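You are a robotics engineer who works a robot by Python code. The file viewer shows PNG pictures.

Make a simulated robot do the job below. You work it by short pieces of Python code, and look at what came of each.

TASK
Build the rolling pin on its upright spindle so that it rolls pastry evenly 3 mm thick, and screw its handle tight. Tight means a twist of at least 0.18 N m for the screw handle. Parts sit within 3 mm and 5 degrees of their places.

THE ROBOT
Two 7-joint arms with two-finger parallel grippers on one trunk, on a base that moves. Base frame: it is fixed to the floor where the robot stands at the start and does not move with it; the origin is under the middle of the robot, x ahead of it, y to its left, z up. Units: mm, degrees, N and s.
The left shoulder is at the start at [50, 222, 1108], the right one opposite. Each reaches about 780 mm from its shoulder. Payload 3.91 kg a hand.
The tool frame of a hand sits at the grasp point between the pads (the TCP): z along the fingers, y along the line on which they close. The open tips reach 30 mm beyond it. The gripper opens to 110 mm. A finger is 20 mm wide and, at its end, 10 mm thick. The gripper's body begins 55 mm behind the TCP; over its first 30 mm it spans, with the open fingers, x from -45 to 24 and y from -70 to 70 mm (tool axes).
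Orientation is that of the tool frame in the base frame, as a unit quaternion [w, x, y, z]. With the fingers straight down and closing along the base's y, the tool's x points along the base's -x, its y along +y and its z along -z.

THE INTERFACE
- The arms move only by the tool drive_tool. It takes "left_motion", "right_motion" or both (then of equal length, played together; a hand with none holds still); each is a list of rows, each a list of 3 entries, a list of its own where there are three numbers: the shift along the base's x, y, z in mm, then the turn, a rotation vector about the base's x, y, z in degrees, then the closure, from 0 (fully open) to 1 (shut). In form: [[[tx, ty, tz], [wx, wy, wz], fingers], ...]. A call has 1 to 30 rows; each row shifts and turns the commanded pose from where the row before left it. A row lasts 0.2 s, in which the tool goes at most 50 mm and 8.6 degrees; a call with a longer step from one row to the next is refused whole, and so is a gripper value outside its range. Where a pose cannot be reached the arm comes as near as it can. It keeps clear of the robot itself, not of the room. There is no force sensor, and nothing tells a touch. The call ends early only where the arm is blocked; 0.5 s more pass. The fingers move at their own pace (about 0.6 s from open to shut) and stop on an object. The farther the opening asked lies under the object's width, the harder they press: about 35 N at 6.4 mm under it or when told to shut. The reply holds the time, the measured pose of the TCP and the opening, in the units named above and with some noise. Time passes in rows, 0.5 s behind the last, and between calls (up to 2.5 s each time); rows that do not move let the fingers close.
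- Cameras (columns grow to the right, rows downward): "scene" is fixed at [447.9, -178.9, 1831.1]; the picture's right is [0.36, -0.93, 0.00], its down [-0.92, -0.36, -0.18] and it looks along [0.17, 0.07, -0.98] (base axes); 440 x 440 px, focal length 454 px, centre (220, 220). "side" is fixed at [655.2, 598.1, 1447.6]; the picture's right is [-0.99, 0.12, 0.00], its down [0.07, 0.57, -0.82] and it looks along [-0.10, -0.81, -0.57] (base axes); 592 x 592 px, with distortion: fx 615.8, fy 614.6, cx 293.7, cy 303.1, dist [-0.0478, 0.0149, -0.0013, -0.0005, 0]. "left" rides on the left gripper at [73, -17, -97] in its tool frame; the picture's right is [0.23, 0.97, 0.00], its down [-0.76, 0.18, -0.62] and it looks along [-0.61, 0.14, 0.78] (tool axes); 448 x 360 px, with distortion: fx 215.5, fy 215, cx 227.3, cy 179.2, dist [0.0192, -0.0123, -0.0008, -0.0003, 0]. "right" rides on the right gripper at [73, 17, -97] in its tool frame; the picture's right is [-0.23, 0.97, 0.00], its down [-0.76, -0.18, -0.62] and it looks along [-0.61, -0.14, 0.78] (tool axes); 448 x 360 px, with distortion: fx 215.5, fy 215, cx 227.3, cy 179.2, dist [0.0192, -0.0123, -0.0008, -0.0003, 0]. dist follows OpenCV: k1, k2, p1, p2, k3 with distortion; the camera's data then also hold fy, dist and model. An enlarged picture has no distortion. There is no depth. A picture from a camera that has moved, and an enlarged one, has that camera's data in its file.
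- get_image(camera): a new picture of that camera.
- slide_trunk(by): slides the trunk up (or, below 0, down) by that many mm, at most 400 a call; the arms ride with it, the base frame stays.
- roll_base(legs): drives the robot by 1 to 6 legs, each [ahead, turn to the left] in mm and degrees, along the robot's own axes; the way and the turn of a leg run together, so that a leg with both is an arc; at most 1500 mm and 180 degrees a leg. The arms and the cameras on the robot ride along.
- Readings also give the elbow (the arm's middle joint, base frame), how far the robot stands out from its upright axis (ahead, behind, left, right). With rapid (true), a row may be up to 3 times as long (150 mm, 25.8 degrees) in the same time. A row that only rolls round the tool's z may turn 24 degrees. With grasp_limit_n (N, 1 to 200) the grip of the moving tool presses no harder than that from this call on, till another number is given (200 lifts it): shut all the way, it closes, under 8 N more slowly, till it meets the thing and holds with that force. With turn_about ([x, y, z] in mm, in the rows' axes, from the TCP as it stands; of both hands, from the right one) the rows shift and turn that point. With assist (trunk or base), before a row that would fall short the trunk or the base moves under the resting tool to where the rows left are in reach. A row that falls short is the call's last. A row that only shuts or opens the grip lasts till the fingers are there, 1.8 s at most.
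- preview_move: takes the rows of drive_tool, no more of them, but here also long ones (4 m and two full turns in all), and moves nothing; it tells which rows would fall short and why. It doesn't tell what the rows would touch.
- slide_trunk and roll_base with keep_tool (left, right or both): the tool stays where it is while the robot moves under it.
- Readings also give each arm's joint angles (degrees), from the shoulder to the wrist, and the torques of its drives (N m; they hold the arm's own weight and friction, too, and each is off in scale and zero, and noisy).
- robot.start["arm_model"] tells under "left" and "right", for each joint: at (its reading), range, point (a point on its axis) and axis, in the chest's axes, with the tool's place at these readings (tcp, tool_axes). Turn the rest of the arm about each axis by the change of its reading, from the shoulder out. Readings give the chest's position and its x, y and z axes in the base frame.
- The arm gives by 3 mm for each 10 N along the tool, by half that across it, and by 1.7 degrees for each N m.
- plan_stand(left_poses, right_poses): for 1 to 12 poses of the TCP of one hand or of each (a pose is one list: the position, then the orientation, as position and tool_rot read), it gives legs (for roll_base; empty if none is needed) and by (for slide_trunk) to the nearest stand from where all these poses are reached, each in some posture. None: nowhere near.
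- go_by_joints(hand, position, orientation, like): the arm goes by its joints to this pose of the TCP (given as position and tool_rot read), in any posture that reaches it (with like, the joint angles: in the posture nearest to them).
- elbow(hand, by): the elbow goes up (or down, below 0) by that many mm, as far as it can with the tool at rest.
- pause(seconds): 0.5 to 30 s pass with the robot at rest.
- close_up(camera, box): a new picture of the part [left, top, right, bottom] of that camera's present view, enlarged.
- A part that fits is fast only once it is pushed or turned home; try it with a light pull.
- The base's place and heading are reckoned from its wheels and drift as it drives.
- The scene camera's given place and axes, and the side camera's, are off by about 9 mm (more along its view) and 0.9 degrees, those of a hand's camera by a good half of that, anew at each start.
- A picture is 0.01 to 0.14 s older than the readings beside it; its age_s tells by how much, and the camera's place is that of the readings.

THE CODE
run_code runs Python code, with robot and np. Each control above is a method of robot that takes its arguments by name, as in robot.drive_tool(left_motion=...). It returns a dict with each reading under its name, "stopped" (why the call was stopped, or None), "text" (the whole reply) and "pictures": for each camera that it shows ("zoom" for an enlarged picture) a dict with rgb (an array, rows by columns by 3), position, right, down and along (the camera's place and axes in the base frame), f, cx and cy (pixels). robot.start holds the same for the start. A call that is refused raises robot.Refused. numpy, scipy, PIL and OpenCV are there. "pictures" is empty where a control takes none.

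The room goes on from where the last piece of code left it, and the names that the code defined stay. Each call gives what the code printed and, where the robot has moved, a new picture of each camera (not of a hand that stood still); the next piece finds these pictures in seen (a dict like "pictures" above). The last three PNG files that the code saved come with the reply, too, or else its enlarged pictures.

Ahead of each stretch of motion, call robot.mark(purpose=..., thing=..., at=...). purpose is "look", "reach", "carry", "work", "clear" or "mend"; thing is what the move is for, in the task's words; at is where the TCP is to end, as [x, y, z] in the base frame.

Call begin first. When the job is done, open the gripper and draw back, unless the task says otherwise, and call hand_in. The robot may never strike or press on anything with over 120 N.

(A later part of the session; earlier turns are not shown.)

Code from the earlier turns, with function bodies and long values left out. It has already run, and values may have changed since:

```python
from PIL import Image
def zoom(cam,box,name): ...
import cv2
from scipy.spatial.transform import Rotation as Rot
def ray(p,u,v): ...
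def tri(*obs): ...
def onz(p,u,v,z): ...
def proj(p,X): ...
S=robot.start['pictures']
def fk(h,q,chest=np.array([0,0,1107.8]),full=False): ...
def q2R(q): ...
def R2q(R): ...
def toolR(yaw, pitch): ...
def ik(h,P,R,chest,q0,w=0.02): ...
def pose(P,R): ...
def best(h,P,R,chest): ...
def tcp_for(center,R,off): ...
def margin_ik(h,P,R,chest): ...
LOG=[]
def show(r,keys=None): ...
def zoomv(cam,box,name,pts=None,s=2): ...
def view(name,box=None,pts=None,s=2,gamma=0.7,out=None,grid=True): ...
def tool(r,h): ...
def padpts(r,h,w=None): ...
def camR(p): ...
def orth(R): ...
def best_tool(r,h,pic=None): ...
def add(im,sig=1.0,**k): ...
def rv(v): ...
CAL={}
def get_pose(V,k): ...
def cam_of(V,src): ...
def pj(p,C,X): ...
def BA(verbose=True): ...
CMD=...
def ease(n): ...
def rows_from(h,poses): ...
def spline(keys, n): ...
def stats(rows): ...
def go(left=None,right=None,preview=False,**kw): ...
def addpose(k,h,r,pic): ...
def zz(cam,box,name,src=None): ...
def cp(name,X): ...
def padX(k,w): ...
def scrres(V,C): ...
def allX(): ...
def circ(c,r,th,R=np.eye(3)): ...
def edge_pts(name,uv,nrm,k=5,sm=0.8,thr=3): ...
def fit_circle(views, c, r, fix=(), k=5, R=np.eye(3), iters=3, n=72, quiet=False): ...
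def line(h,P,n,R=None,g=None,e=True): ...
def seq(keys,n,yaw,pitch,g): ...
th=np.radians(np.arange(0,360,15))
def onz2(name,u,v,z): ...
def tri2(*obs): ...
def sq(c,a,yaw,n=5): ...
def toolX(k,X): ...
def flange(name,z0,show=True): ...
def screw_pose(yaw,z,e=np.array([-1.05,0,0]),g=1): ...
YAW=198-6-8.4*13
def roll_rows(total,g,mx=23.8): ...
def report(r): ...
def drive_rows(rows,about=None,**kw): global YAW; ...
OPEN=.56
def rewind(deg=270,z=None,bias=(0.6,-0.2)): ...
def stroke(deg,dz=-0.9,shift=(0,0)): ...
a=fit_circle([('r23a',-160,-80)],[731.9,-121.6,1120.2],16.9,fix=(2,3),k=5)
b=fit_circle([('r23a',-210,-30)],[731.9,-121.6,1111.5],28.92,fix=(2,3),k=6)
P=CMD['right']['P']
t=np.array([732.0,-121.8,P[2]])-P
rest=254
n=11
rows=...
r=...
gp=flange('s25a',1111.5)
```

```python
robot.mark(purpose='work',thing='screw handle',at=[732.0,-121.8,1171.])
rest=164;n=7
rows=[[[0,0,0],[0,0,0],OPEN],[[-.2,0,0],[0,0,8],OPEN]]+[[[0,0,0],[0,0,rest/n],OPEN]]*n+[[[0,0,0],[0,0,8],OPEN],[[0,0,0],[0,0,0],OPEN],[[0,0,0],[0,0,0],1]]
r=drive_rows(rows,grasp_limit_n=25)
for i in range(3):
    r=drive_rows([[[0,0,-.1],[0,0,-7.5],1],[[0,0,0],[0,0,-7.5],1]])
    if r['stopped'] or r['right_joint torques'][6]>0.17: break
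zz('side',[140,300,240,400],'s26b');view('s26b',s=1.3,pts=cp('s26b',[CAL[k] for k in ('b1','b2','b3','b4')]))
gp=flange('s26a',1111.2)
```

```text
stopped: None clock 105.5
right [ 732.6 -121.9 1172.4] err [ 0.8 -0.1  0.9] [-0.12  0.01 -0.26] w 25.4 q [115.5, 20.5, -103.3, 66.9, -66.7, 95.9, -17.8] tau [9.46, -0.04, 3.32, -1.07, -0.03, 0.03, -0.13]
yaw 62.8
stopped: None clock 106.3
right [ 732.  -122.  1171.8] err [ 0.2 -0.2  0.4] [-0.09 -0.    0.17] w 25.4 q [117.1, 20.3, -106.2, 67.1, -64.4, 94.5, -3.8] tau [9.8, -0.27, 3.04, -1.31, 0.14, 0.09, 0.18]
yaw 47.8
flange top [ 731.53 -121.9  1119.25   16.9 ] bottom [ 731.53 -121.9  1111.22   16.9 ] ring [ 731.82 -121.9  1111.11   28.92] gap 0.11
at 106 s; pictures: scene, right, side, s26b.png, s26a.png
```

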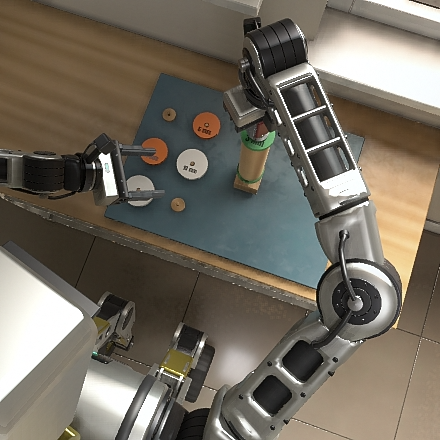

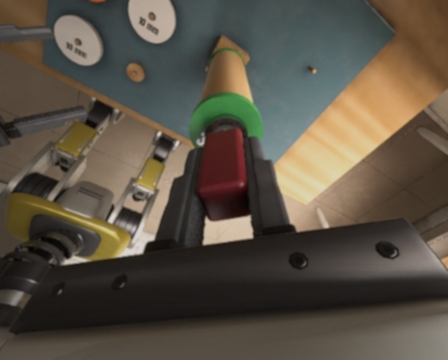

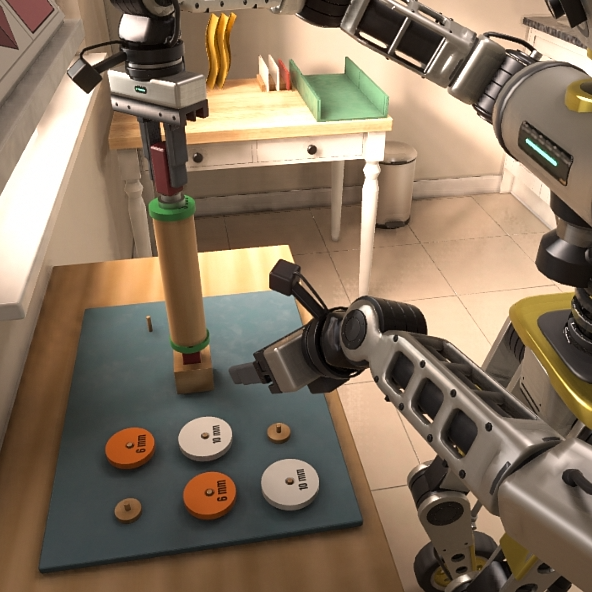

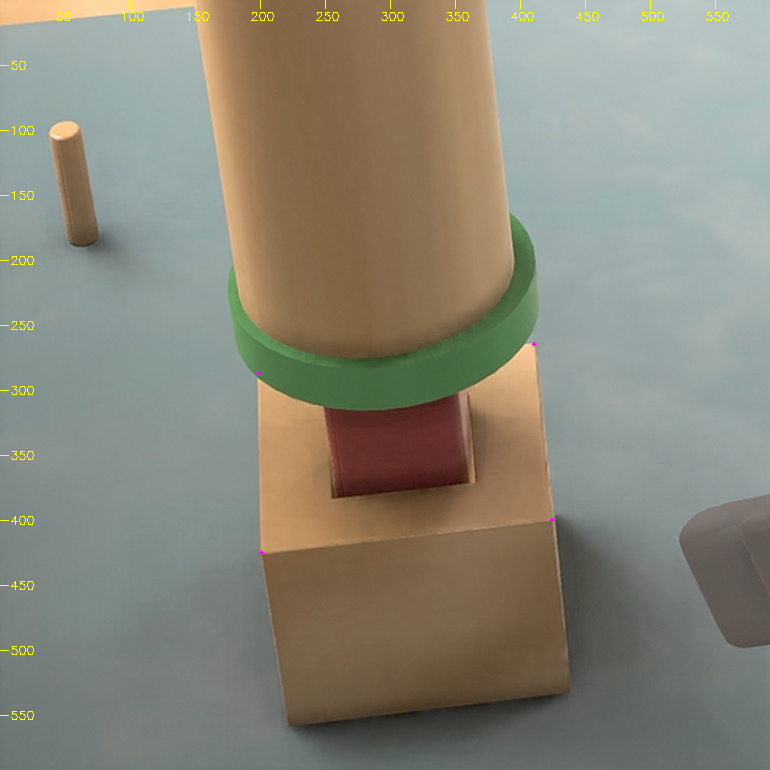

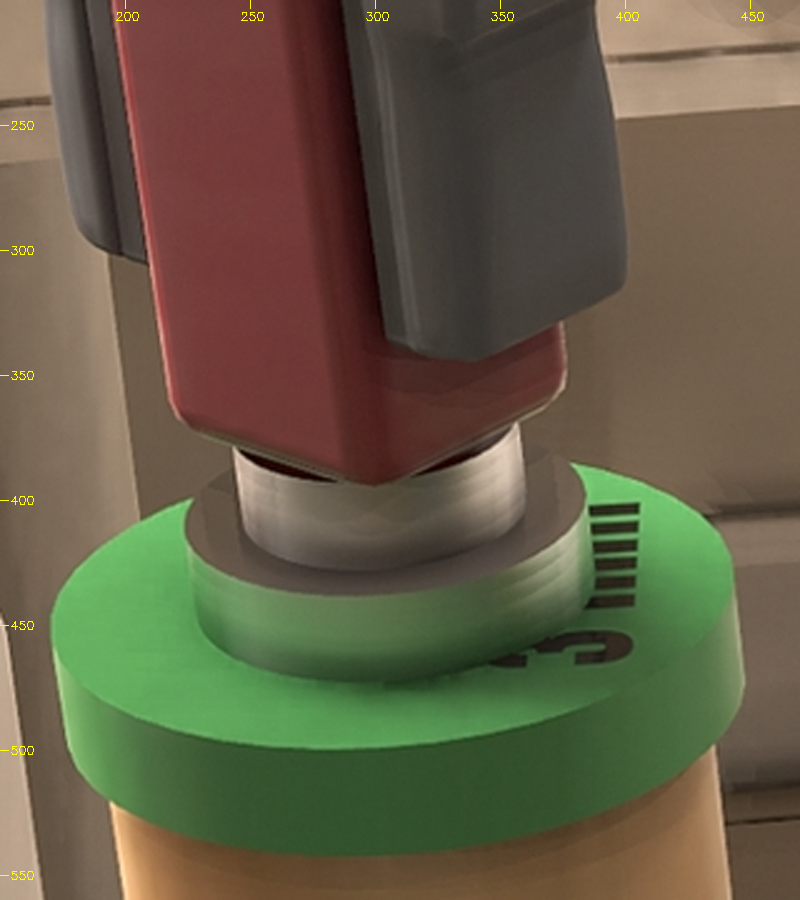

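```python
base=[x['right_joint torques'][6] for x in LOG[:20]];print('unloaded',np.mean(base).round(3),np.std(base).round(3))
ts=[r['right_joint torques'][6]];ds=[]
for i in range(3):
    r=robot.pause(seconds=0.5);ts.append(r['right_joint torques'][6])
    P,R,_=best_tool(r,'right');ds.append(np.degrees(Rot.from_matrix(R@CMD['right']['R'].T).as_rotvec())[2].round(2))
print(ts,np.mean(ts)-np.mean(base),ds)
```

```text
unloaded -0.103 0.034
[0.18, 0.09, 0.07, 0.0] 0.1875 [np.float64(0.19), np.float64(0.14), np.float64(0.09)]
at 108 s; pictures: scene, side
```

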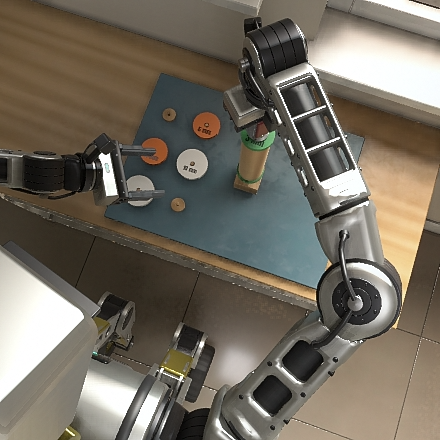

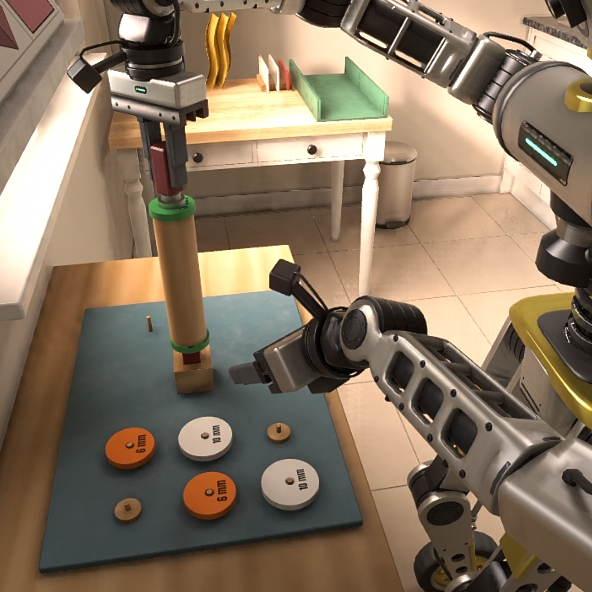

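```python
robot.mark(purpose='work',thing='screw handle',at=[731.8,-121.8,1171.4])
r=drive_rows([[[0,0,0],[0,0,-5],1],[[0,0,0],[0,0,-5],1]])
r2_=robot.pause(seconds=0.5);report(r2_)
gp=flange('s27a',1111.2)
```

```text
stopped: None clock 108.5
right [ 731.2 -121.4 1172.2] err [-0.6  0.4  0.8] [-0.08 -0.03  0.63] w 25.4 q [117.6, 20.2, -106.9, 67.3, -63.8, 94.1, 5.7] tau [9.45, -0.84, 2.97, -1.54, 0.18, 0.14, 0.31]
yaw 37.8
stopped: None clock 109.0
right [ 731.2 -121.4 1172.2] err [-0.6  0.4  0.8] [-0.08 -0.03  0.51] w 25.4 q [117.6, 20.2, -106.9, 67.3, -63.8, 94.1, 5.8] tau [9.04, -0.64, 2.84, -1.54, 0.1, 0.2, 0.16]
flange top [ 731.37 -121.9  1119.25   16.9 ] bottom [ 731.38 -121.9  1111.24   16.9 ] ring [ 731.66 -121.9  1111.12   28.92] gap 0.12
at 109 s; pictures: scene, right, side, s27a.png
```

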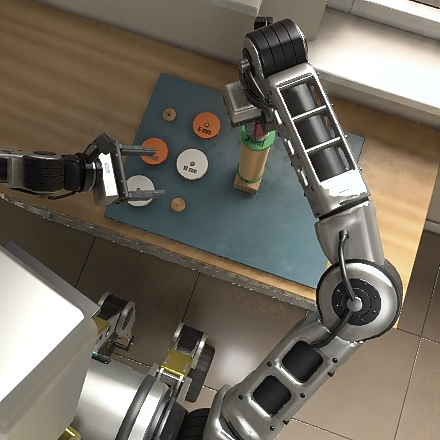

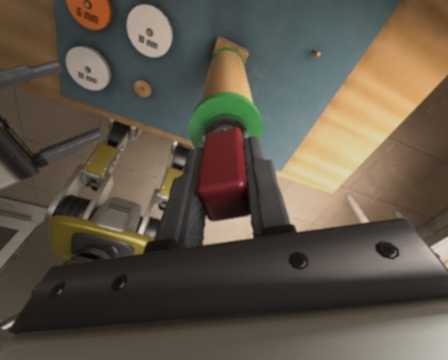

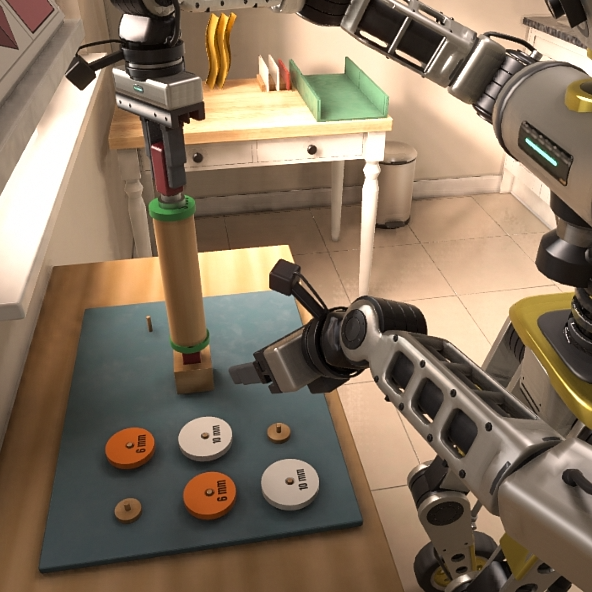

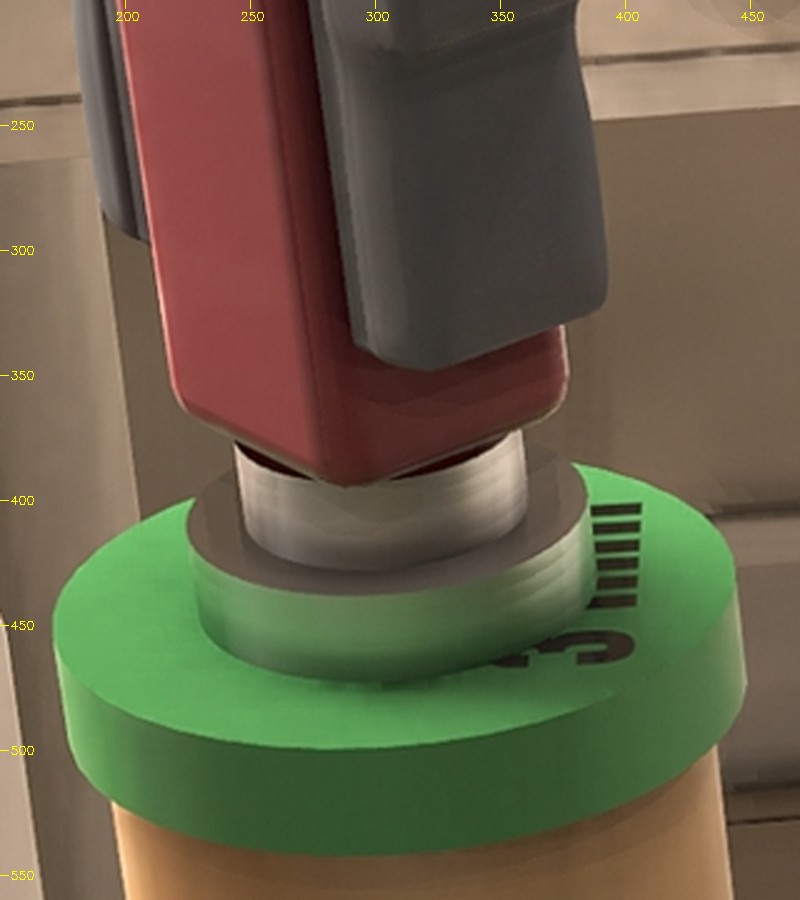

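```python
P0=CMD['right']['P'];y0=YAW
END=np.array([640,-250,1240.])
Rp=spline([[0,*P0,y0,90,.45],[.4,*(P0+[0,0,58]),y0,90,.3],[.62,712,-150,1246,y0,90,.15],[1,*END,y0,90,0]],13)
print([p[0].round().tolist() for p in Rp])
go(right=[(P0,CMD['right']['R'],.45)]+Rp,preview=True)
robot.mark(purpose='clear',thing='screw handle',at=[float(x) for x in END])
rd30=go(right=[(P0,CMD['right']['R'],.45)]+Rp,grasp_limit_n=200)
```

```text
[[732.0, -122.0, 1174.0], [732.0, -122.0, 1183.0], [732.0, -122.0, 1196.0], [732.0, -122.0, 1211.0], [732.0, -122.0, 1224.0], [730.0, -124.0, 1234.0], [720.0, -138.0, 1244.0], [708.0, -156.0, 1246.0], [692.0, -178.0, 1246.0], [673.0, -205.0, 1245.0], [655.0, -229.0, 1243.0], [644.0, -245.0, 1241.0], [640.0, -250.0, 1240.0]]
{'right_motion': (np.float64(33.1), np.float64(0.0), 14)}
every row is in reach
{'right_motion': (np.float64(33.1), np.float64(0.0), 14)}
stopped: stopped in row 8 (right hand): the arm was blocked; the commanded pose is now the measured one clock 111.2 chest [207.5, 0.0, 1206.1]
clock: 111.2
left_position: [619.4, 60.8, 1000.4]
left_tool_rot: [0.204, 0.798, -0.415, 0.387]
left_grip_width: 76.1
left_joint angles: [72.3, 54.7, -90.1, 127.8, -132.0, 37.1, 32.4]
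left_joint torques: [9.08, 0.41, 5.14, 1.79, -0.32, -0.73, -0.02]
left_elbow: [435.7, 450.4, 1148.6]
right_position: [722.4, -125.7, 1201.2]
right_tool_rot: [0.024, 0.942, 0.332, -0.051]
right_grip_width: 88.9
right_joint angles: [119.2, 16.5, -106.3, 60.6, -62.5, 103.9, 3.0]
right_joint torques: [10.85, 2.01, 3.61, -2.1, -0.35, -0.09, -0.01]
right_elbow: [516.2, -286.6, 1341.1]
right joints allow a turn about the tool's z of: [180.0, -180.0]
trunk travel left (down, up): [-446.0, 36.0]
robot x, y, heading: [208.3, -0.6, -0.1]
stands out: [618.0, 293.0, 512.0, 359.0]
chest position: [207.5, 0.0, 1206.1]
chest axes: [[1.0, 0.0001, -0.0004], [-0.0001, 1.0, -0.0005], [0.0004, 0.0005, 1.0]]
stopped in row 8 (right hand): the arm was blocked; the commanded pose is now the measured one
left [ 619.9   61.  1000.2] err [-0.1  1.   0.2] [-0.05  0.21 -0.  ] w 76.1 q [72.3, 54.7, -90.1, 127.8, -132.0, 37.1, 32.4] tau [9.08, 0.41, 5.14, 1.79, -0.32, -0.73, -0.02]
right [ 722.5 -125.9 1201.3] err [ 82.5 124.1 -38.7] [-4.46  4.6   1.05] w 88.9 q [119.2, 16.5, -106.3, 60.6, -62.5, 103.9, 3.0] tau [10.85, 2.01, 3.61, -2.1, -0.35, -0.09, -0.01]
at 111 s; pictures: scene, right, side
```

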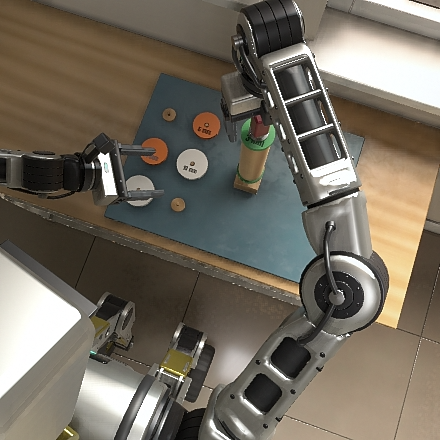

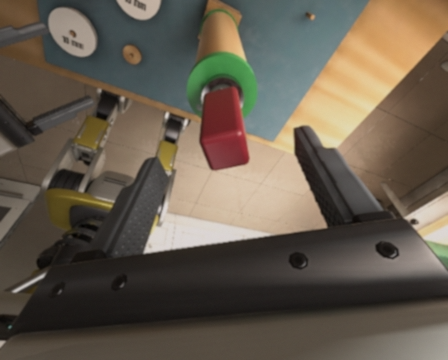

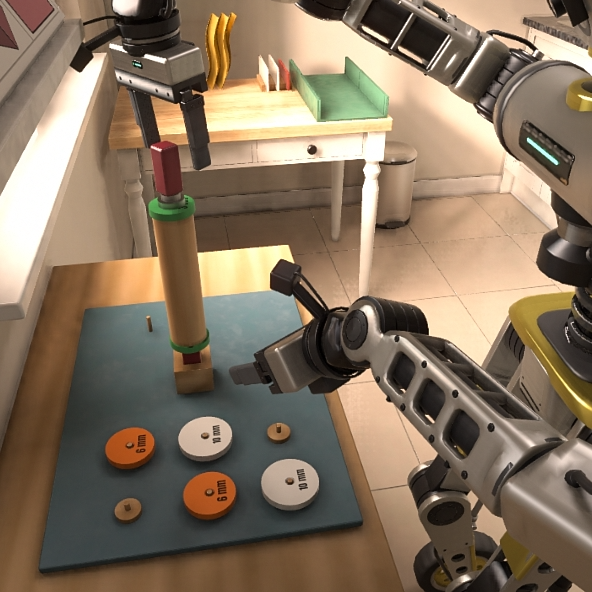

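```python
for k in ('right_position','right_tool_rot','right_joint angles','right_joint torques'): print(k,LOG[-2][k],LOG[-1][k])
P,R,pts,axs=fk('right',rd30['right_joint angles'],np.array(rd30['chest position']),full=True);print(np.round(pts),R.round(3))
zz('scene',[190,0,350,160],'c30');view('c30',grid=False,gamma=.9)
zz('side',[0,0,260,260],'s30');view('s30',s=1.5,grid=False,gamma=.9)
zz('side',[230,0,592,200],'s30b');view('s30b',s=1.5,grid=False,gamma=.9)
```

```text
right_position [730.8, -121.2, 1172.4] [722.4, -125.7, 1201.2]
right_tool_rot [0.001, 0.945, 0.328, 0.0] [0.024, 0.942, 0.332, -0.051]
right_joint angles [117.6, 20.2, -106.9, 67.3, -63.8, 94.1, 5.8] [119.2, 16.5, -106.3, 60.6, -62.5, 103.9, 3.0]
right_joint torques [9.04, -0.64, 2.84, -1.54, 0.1, 0.2, 0.16] [10.85, 2.01, 3.61, -2.1, -0.35, -0.09, -0.01]
[[ 258. -158. 1206.]
 [ 258. -222. 1206.]
 [ 332. -248. 1248.]
 [ 514. -288. 1343.]
 [ 593. -241. 1364.]
 [ 737. -112. 1390.]
 [ 733. -116. 1336.]] [[ 0.774  0.628 -0.078]
 [ 0.623 -0.778 -0.077]
 [-0.11   0.011 -0.994]]
at 111 s; pictures: c30.png, s30.png, s30b.png
```

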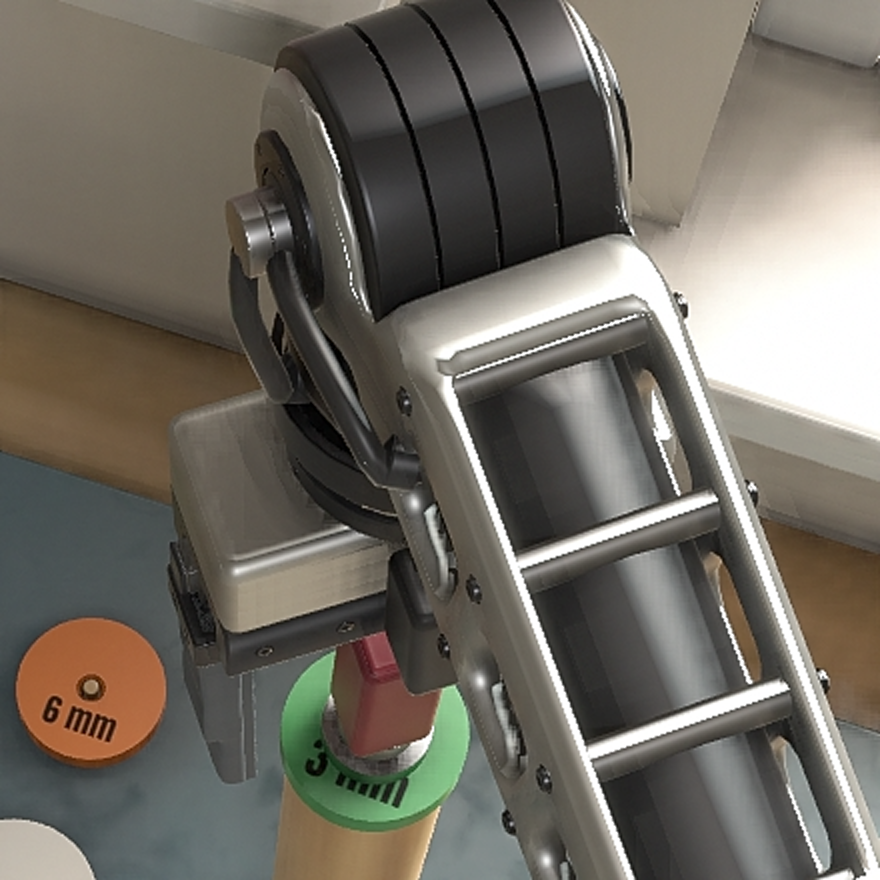

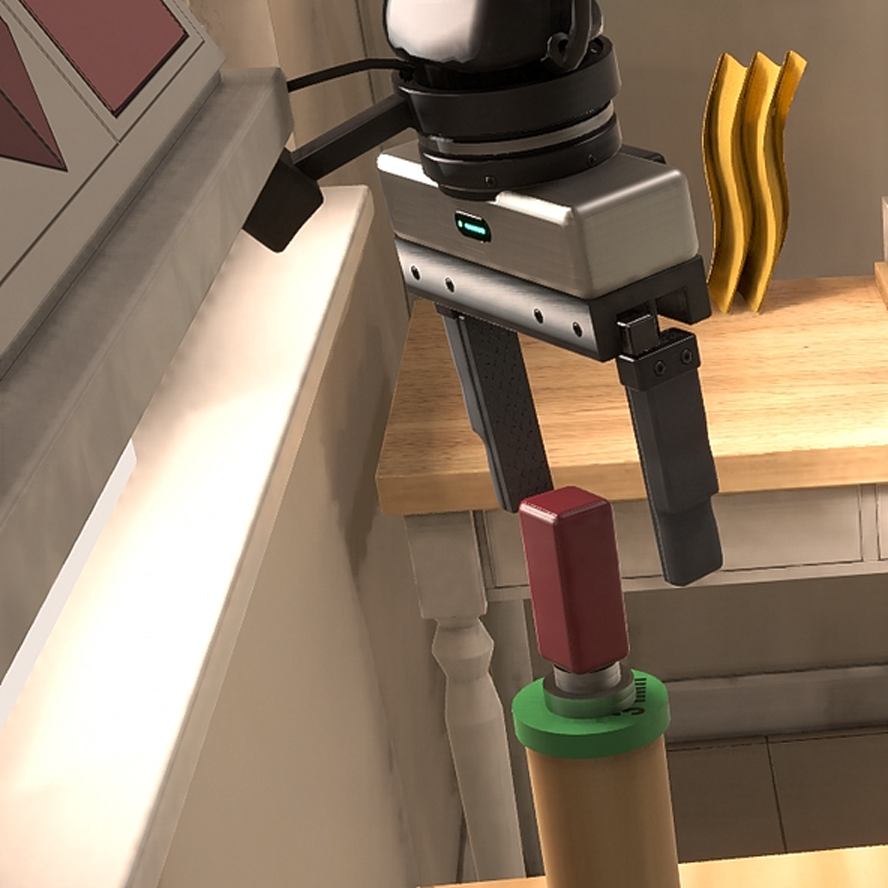

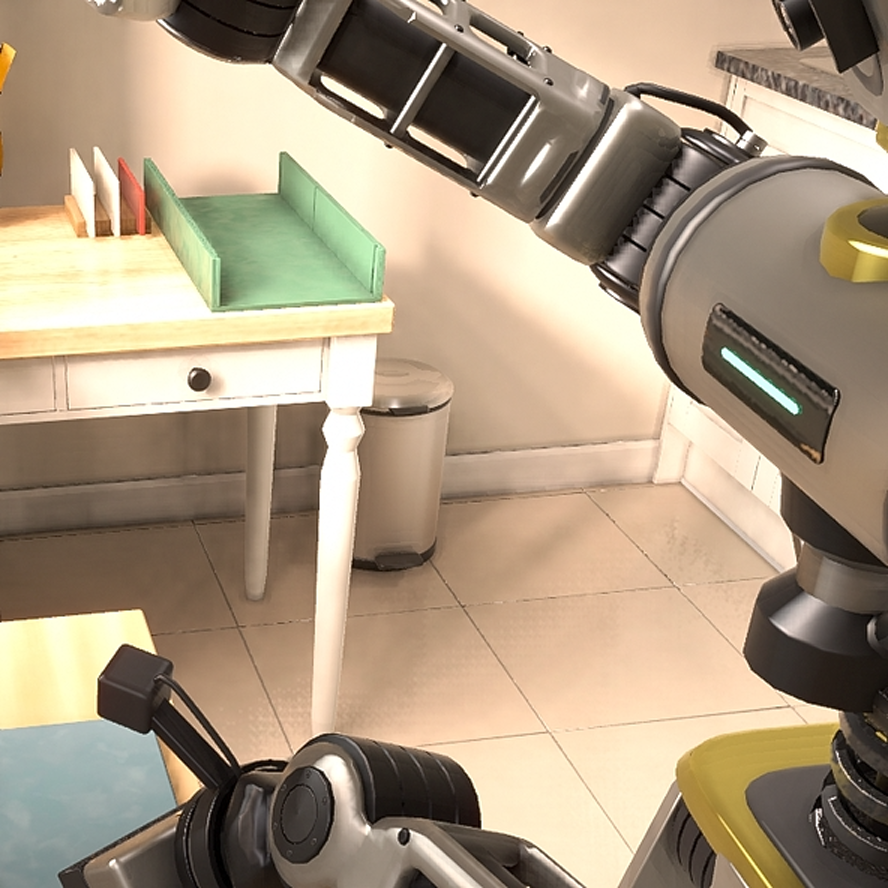

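```python
a=S['side']['rgb'][0:130,0:130];b=robot.get_image(camera='side')['pictures']['side']['rgb'][0:130,0:130]
c=S['scene']['rgb'][0:65,170:300];
up=lambda x,s:cv2.resize(x,None,fx=s,fy=s,interpolation=cv2.INTER_CUBIC)
Image.fromarray(np.vstack([np.hstack([up(a,4),up(b,4)]),up(c,8)])).save('shelf.png')
def rayc(cam,u,v):
    p=S[cam];o,d=ray(p,u,v);C=cam_of(CAL,cam);d=C[1]@(orth(camR(p)).T@d);return C[0],d
def tri3(*obs):
    A=np.zeros((3,3));b=np.zeros(3);rs=[]
    for o_ in obs:
        o,d=rayc(*o_);M=np.eye(3)-np.outer(d,d);A+=M;b+=M@o;rs.append((o,M))
    X=np.linalg.solve(A,b);return X.round(),[np.linalg.norm(M@(X-o)).round(1) for o,M in rs]
print(tri3(('side',85,37),('scene',257,16)))
P,R=tool(rd30,'right');print('camera',(P+R@np.array([81,19,-107])).round())
```

```text
(array([ 793.,  -78., 1322.]), [np.float64(0.8), np.float64(0.8)])
camera [ 806.  -82. 1299.]
at 111 s; pictures: shelf.png
```

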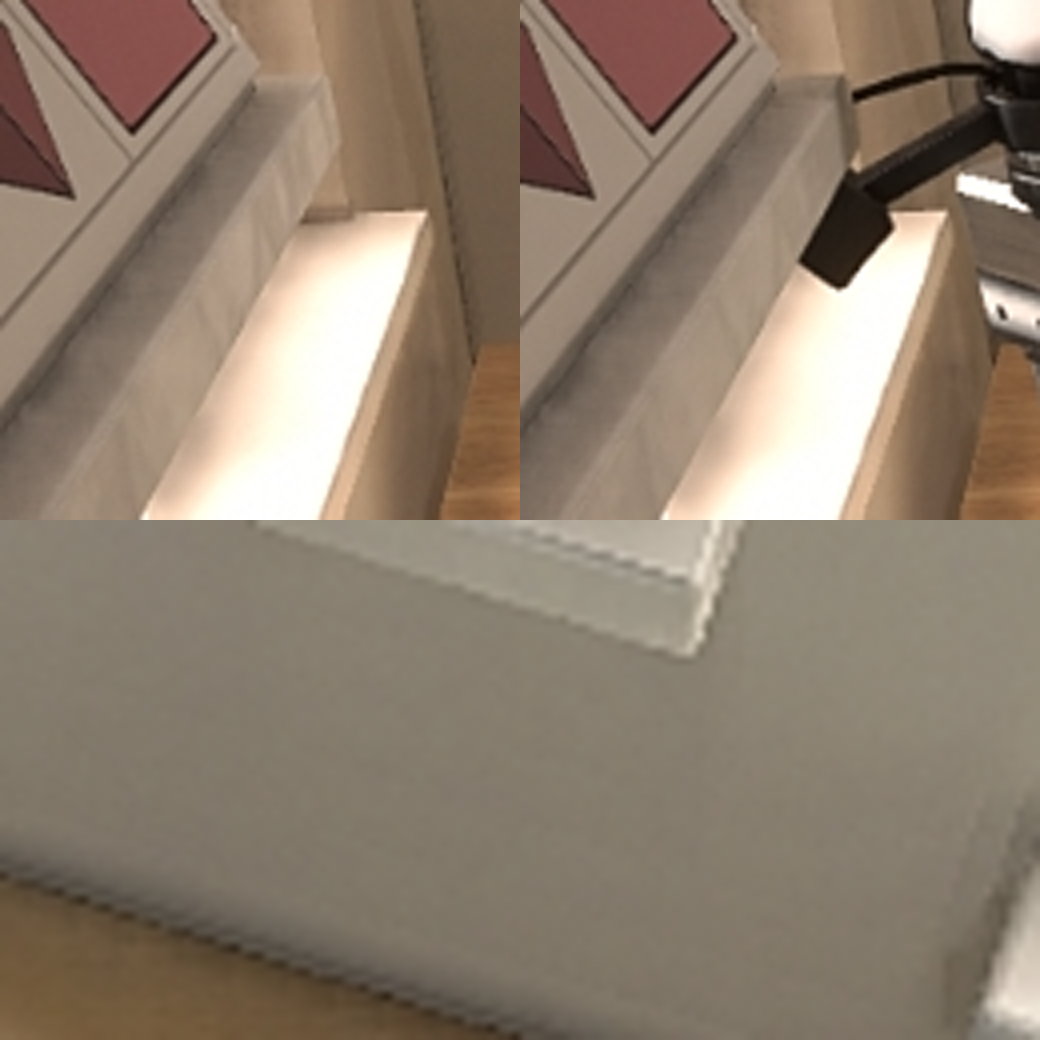

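```python
P,R,_=best_tool(rd30,'right');CMD['right']=dict(P=P,R=R,g=.19)
bk=-np.array([np.cos(np.radians(38.5)),np.sin(np.radians(38.5)),0]);Rup=toolR(38.5,90);w=Rot.from_matrix(Rup@R.T).as_rotvec()
prof=[(1,-4,0),(4,-9,0),(11,-12,.05),(22,-13,.2),(37,-13,.4),(55,-12,.6),(75,-10,.8),(95,-7,.93),(112,-4,1),(124,-2,1),(130,-1,1)]
ps=[(P+bk*d+[0,0,z],Rot.from_rotvec(w*t).as_matrix()@R,.19*(1-t)) for d,z,t in prof]
print([(p+r_@np.array([81,19,-107])).round().tolist() for p,r_,g in ps])
robot.mark(purpose='mend',thing='right hand, clear of the wall shelf and the screw handle',at=[float(x) for x in ps[-1][0]])
rd31=go(right=ps)
```

```text
[[805.0, -82.0, 1295.0], [803.0, -84.0, 1290.0], [797.0, -89.0, 1287.0], [787.0, -97.0, 1288.0], [774.0, -108.0, 1290.0], [758.0, -121.0, 1293.0], [741.0, -135.0, 1297.0], [724.0, -149.0, 1301.0], [710.0, -160.0, 1304.0], [701.0, -168.0, 1306.0], [696.0, -171.0, 1307.0]]
{'right_motion': (np.float64(20.2), np.float64(1.3), 11)}
stopped: None clock 113.8 chest [207.3, -1.2, 1204.5]
left [ 619.4   59.1 1000.1] err [-0.6 -0.9  0.1] [-0.12  0.11 -0.05] w 76.1 q [72.6, 54.7, -90.0, 128.0, -131.6, 37.3, 32.4] tau [9.17, 0.98, 5.46, 1.97, -0.31, -0.63, 0.04]
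right [ 620.7 -208.2 1201.7] err [-0.  -1.4  1.4] [ 0.68 -0.96 -0.37] w 108.5 q [128.6, 46.3, -104.8, 100.2, -62.2, 97.9, 14.4] tau [6.76, -4.17, 3.54, -1.75, 0.0, 0.07, -0.12]
at 114 s; pictures: scene, right, side
```

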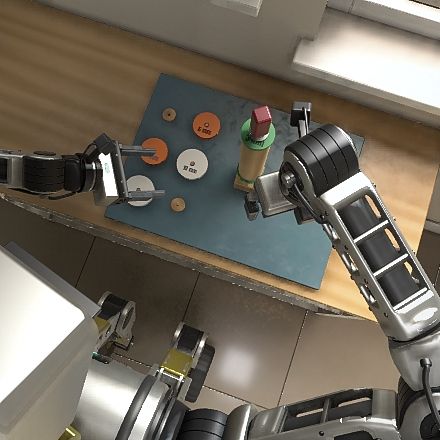

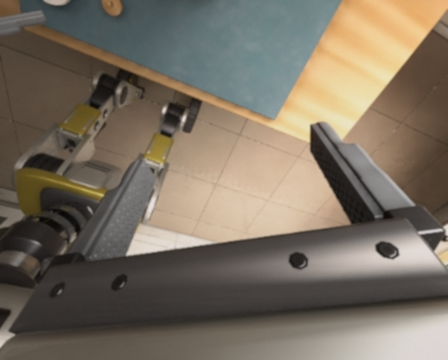

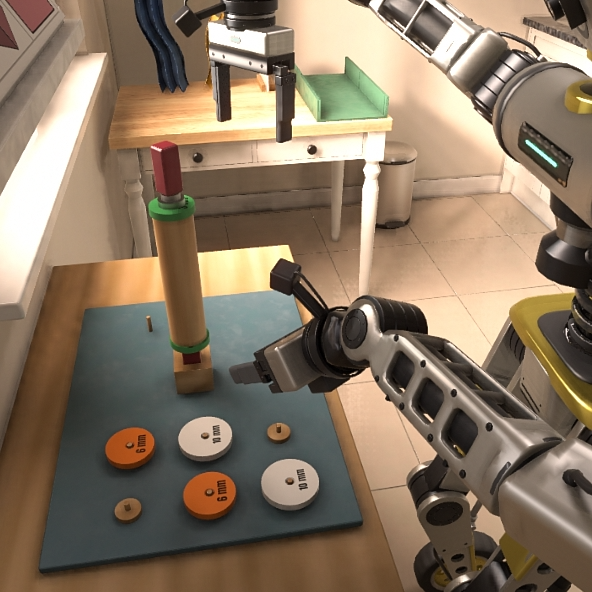

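```python
gp=flange('s31a',1111.2)
zz('scene',[220,92,294,166],'c31');zz('side',[95,130,275,410],'s31b');zz('side',[140,300,240,400],'s31c')
print('top ring');fit_circle([('s31a',0,180),('c31',90,290)],[731.8,-121.6,1111.5],28.92,fix=(3,),k=6)
print('bottom ring');fit_circle([('s31c',10,170)],[731.8,-121.6,891.8],28.92,fix=(1,3),k=5)
view('c31',grid=False,gamma=1);view('s31b',s=1.5,grid=False,gamma=.9)
```

```text
flange top [ 731.85 -121.9  1119.22   16.9 ] bottom [ 731.84 -121.9  1111.2    16.9 ] ring [ 732.15 -121.9  1111.1    28.92] gap 0.1
top ring
[ 731.97 -121.16 1111.45   28.92] med res 0.13 133
bottom ring
[ 731.33 -121.6   891.29   28.92] med res 0.13 72
at 114 s; pictures: s31a.png, c31.png, s31b.png
```

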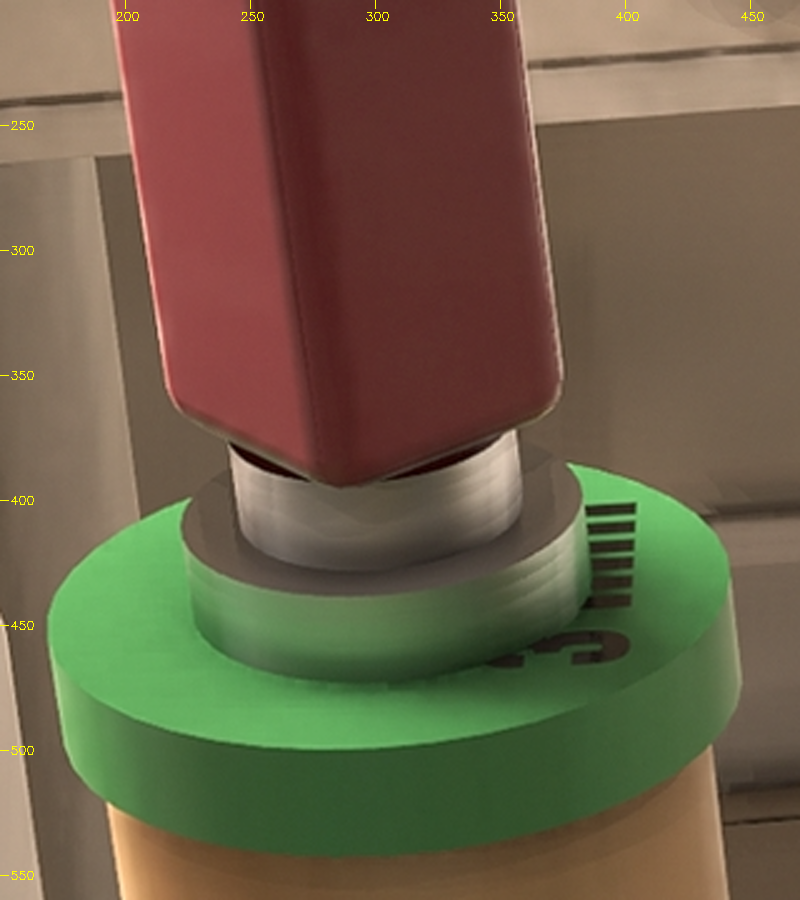

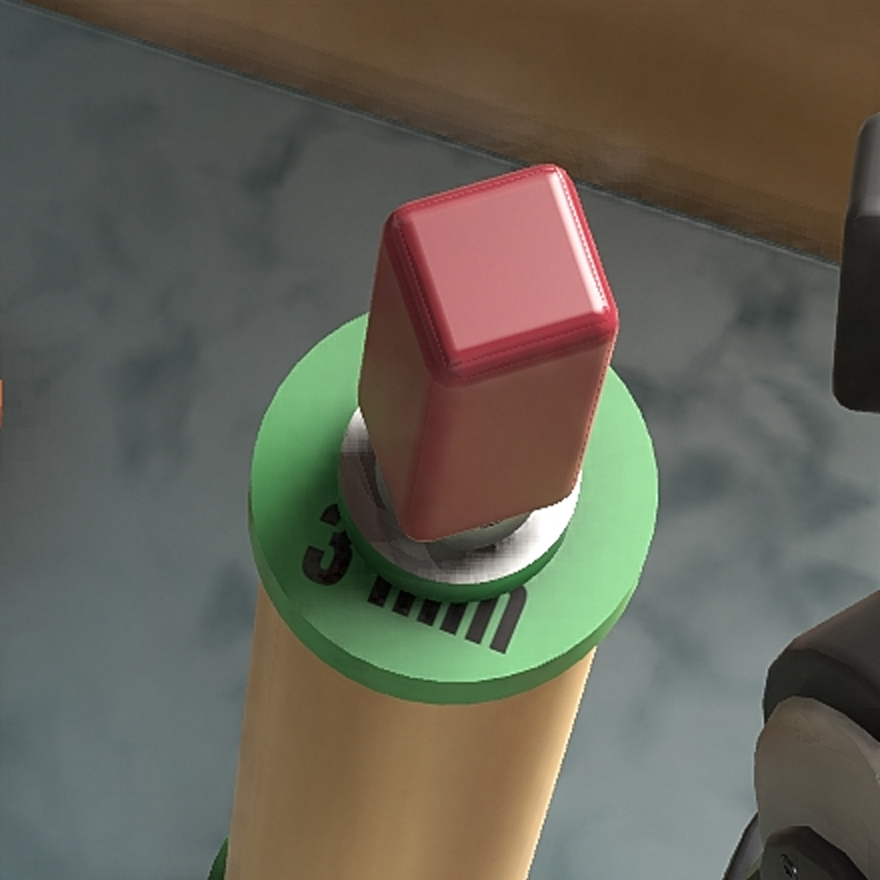

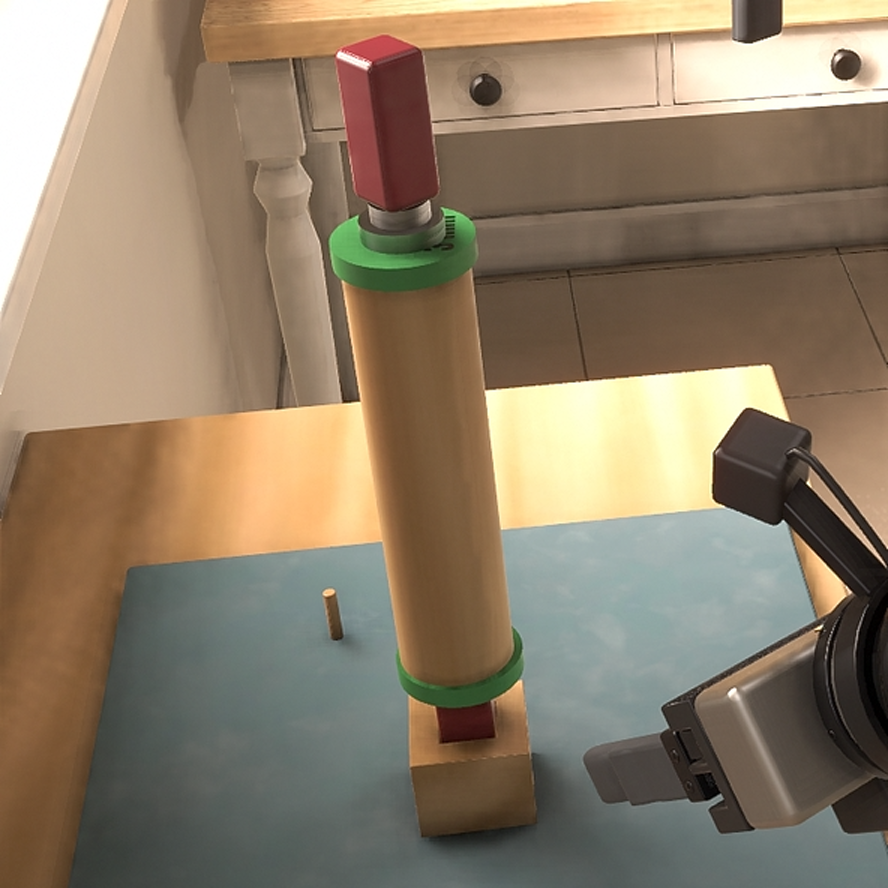

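Request:
hand_in()

```text
Handed in.
```

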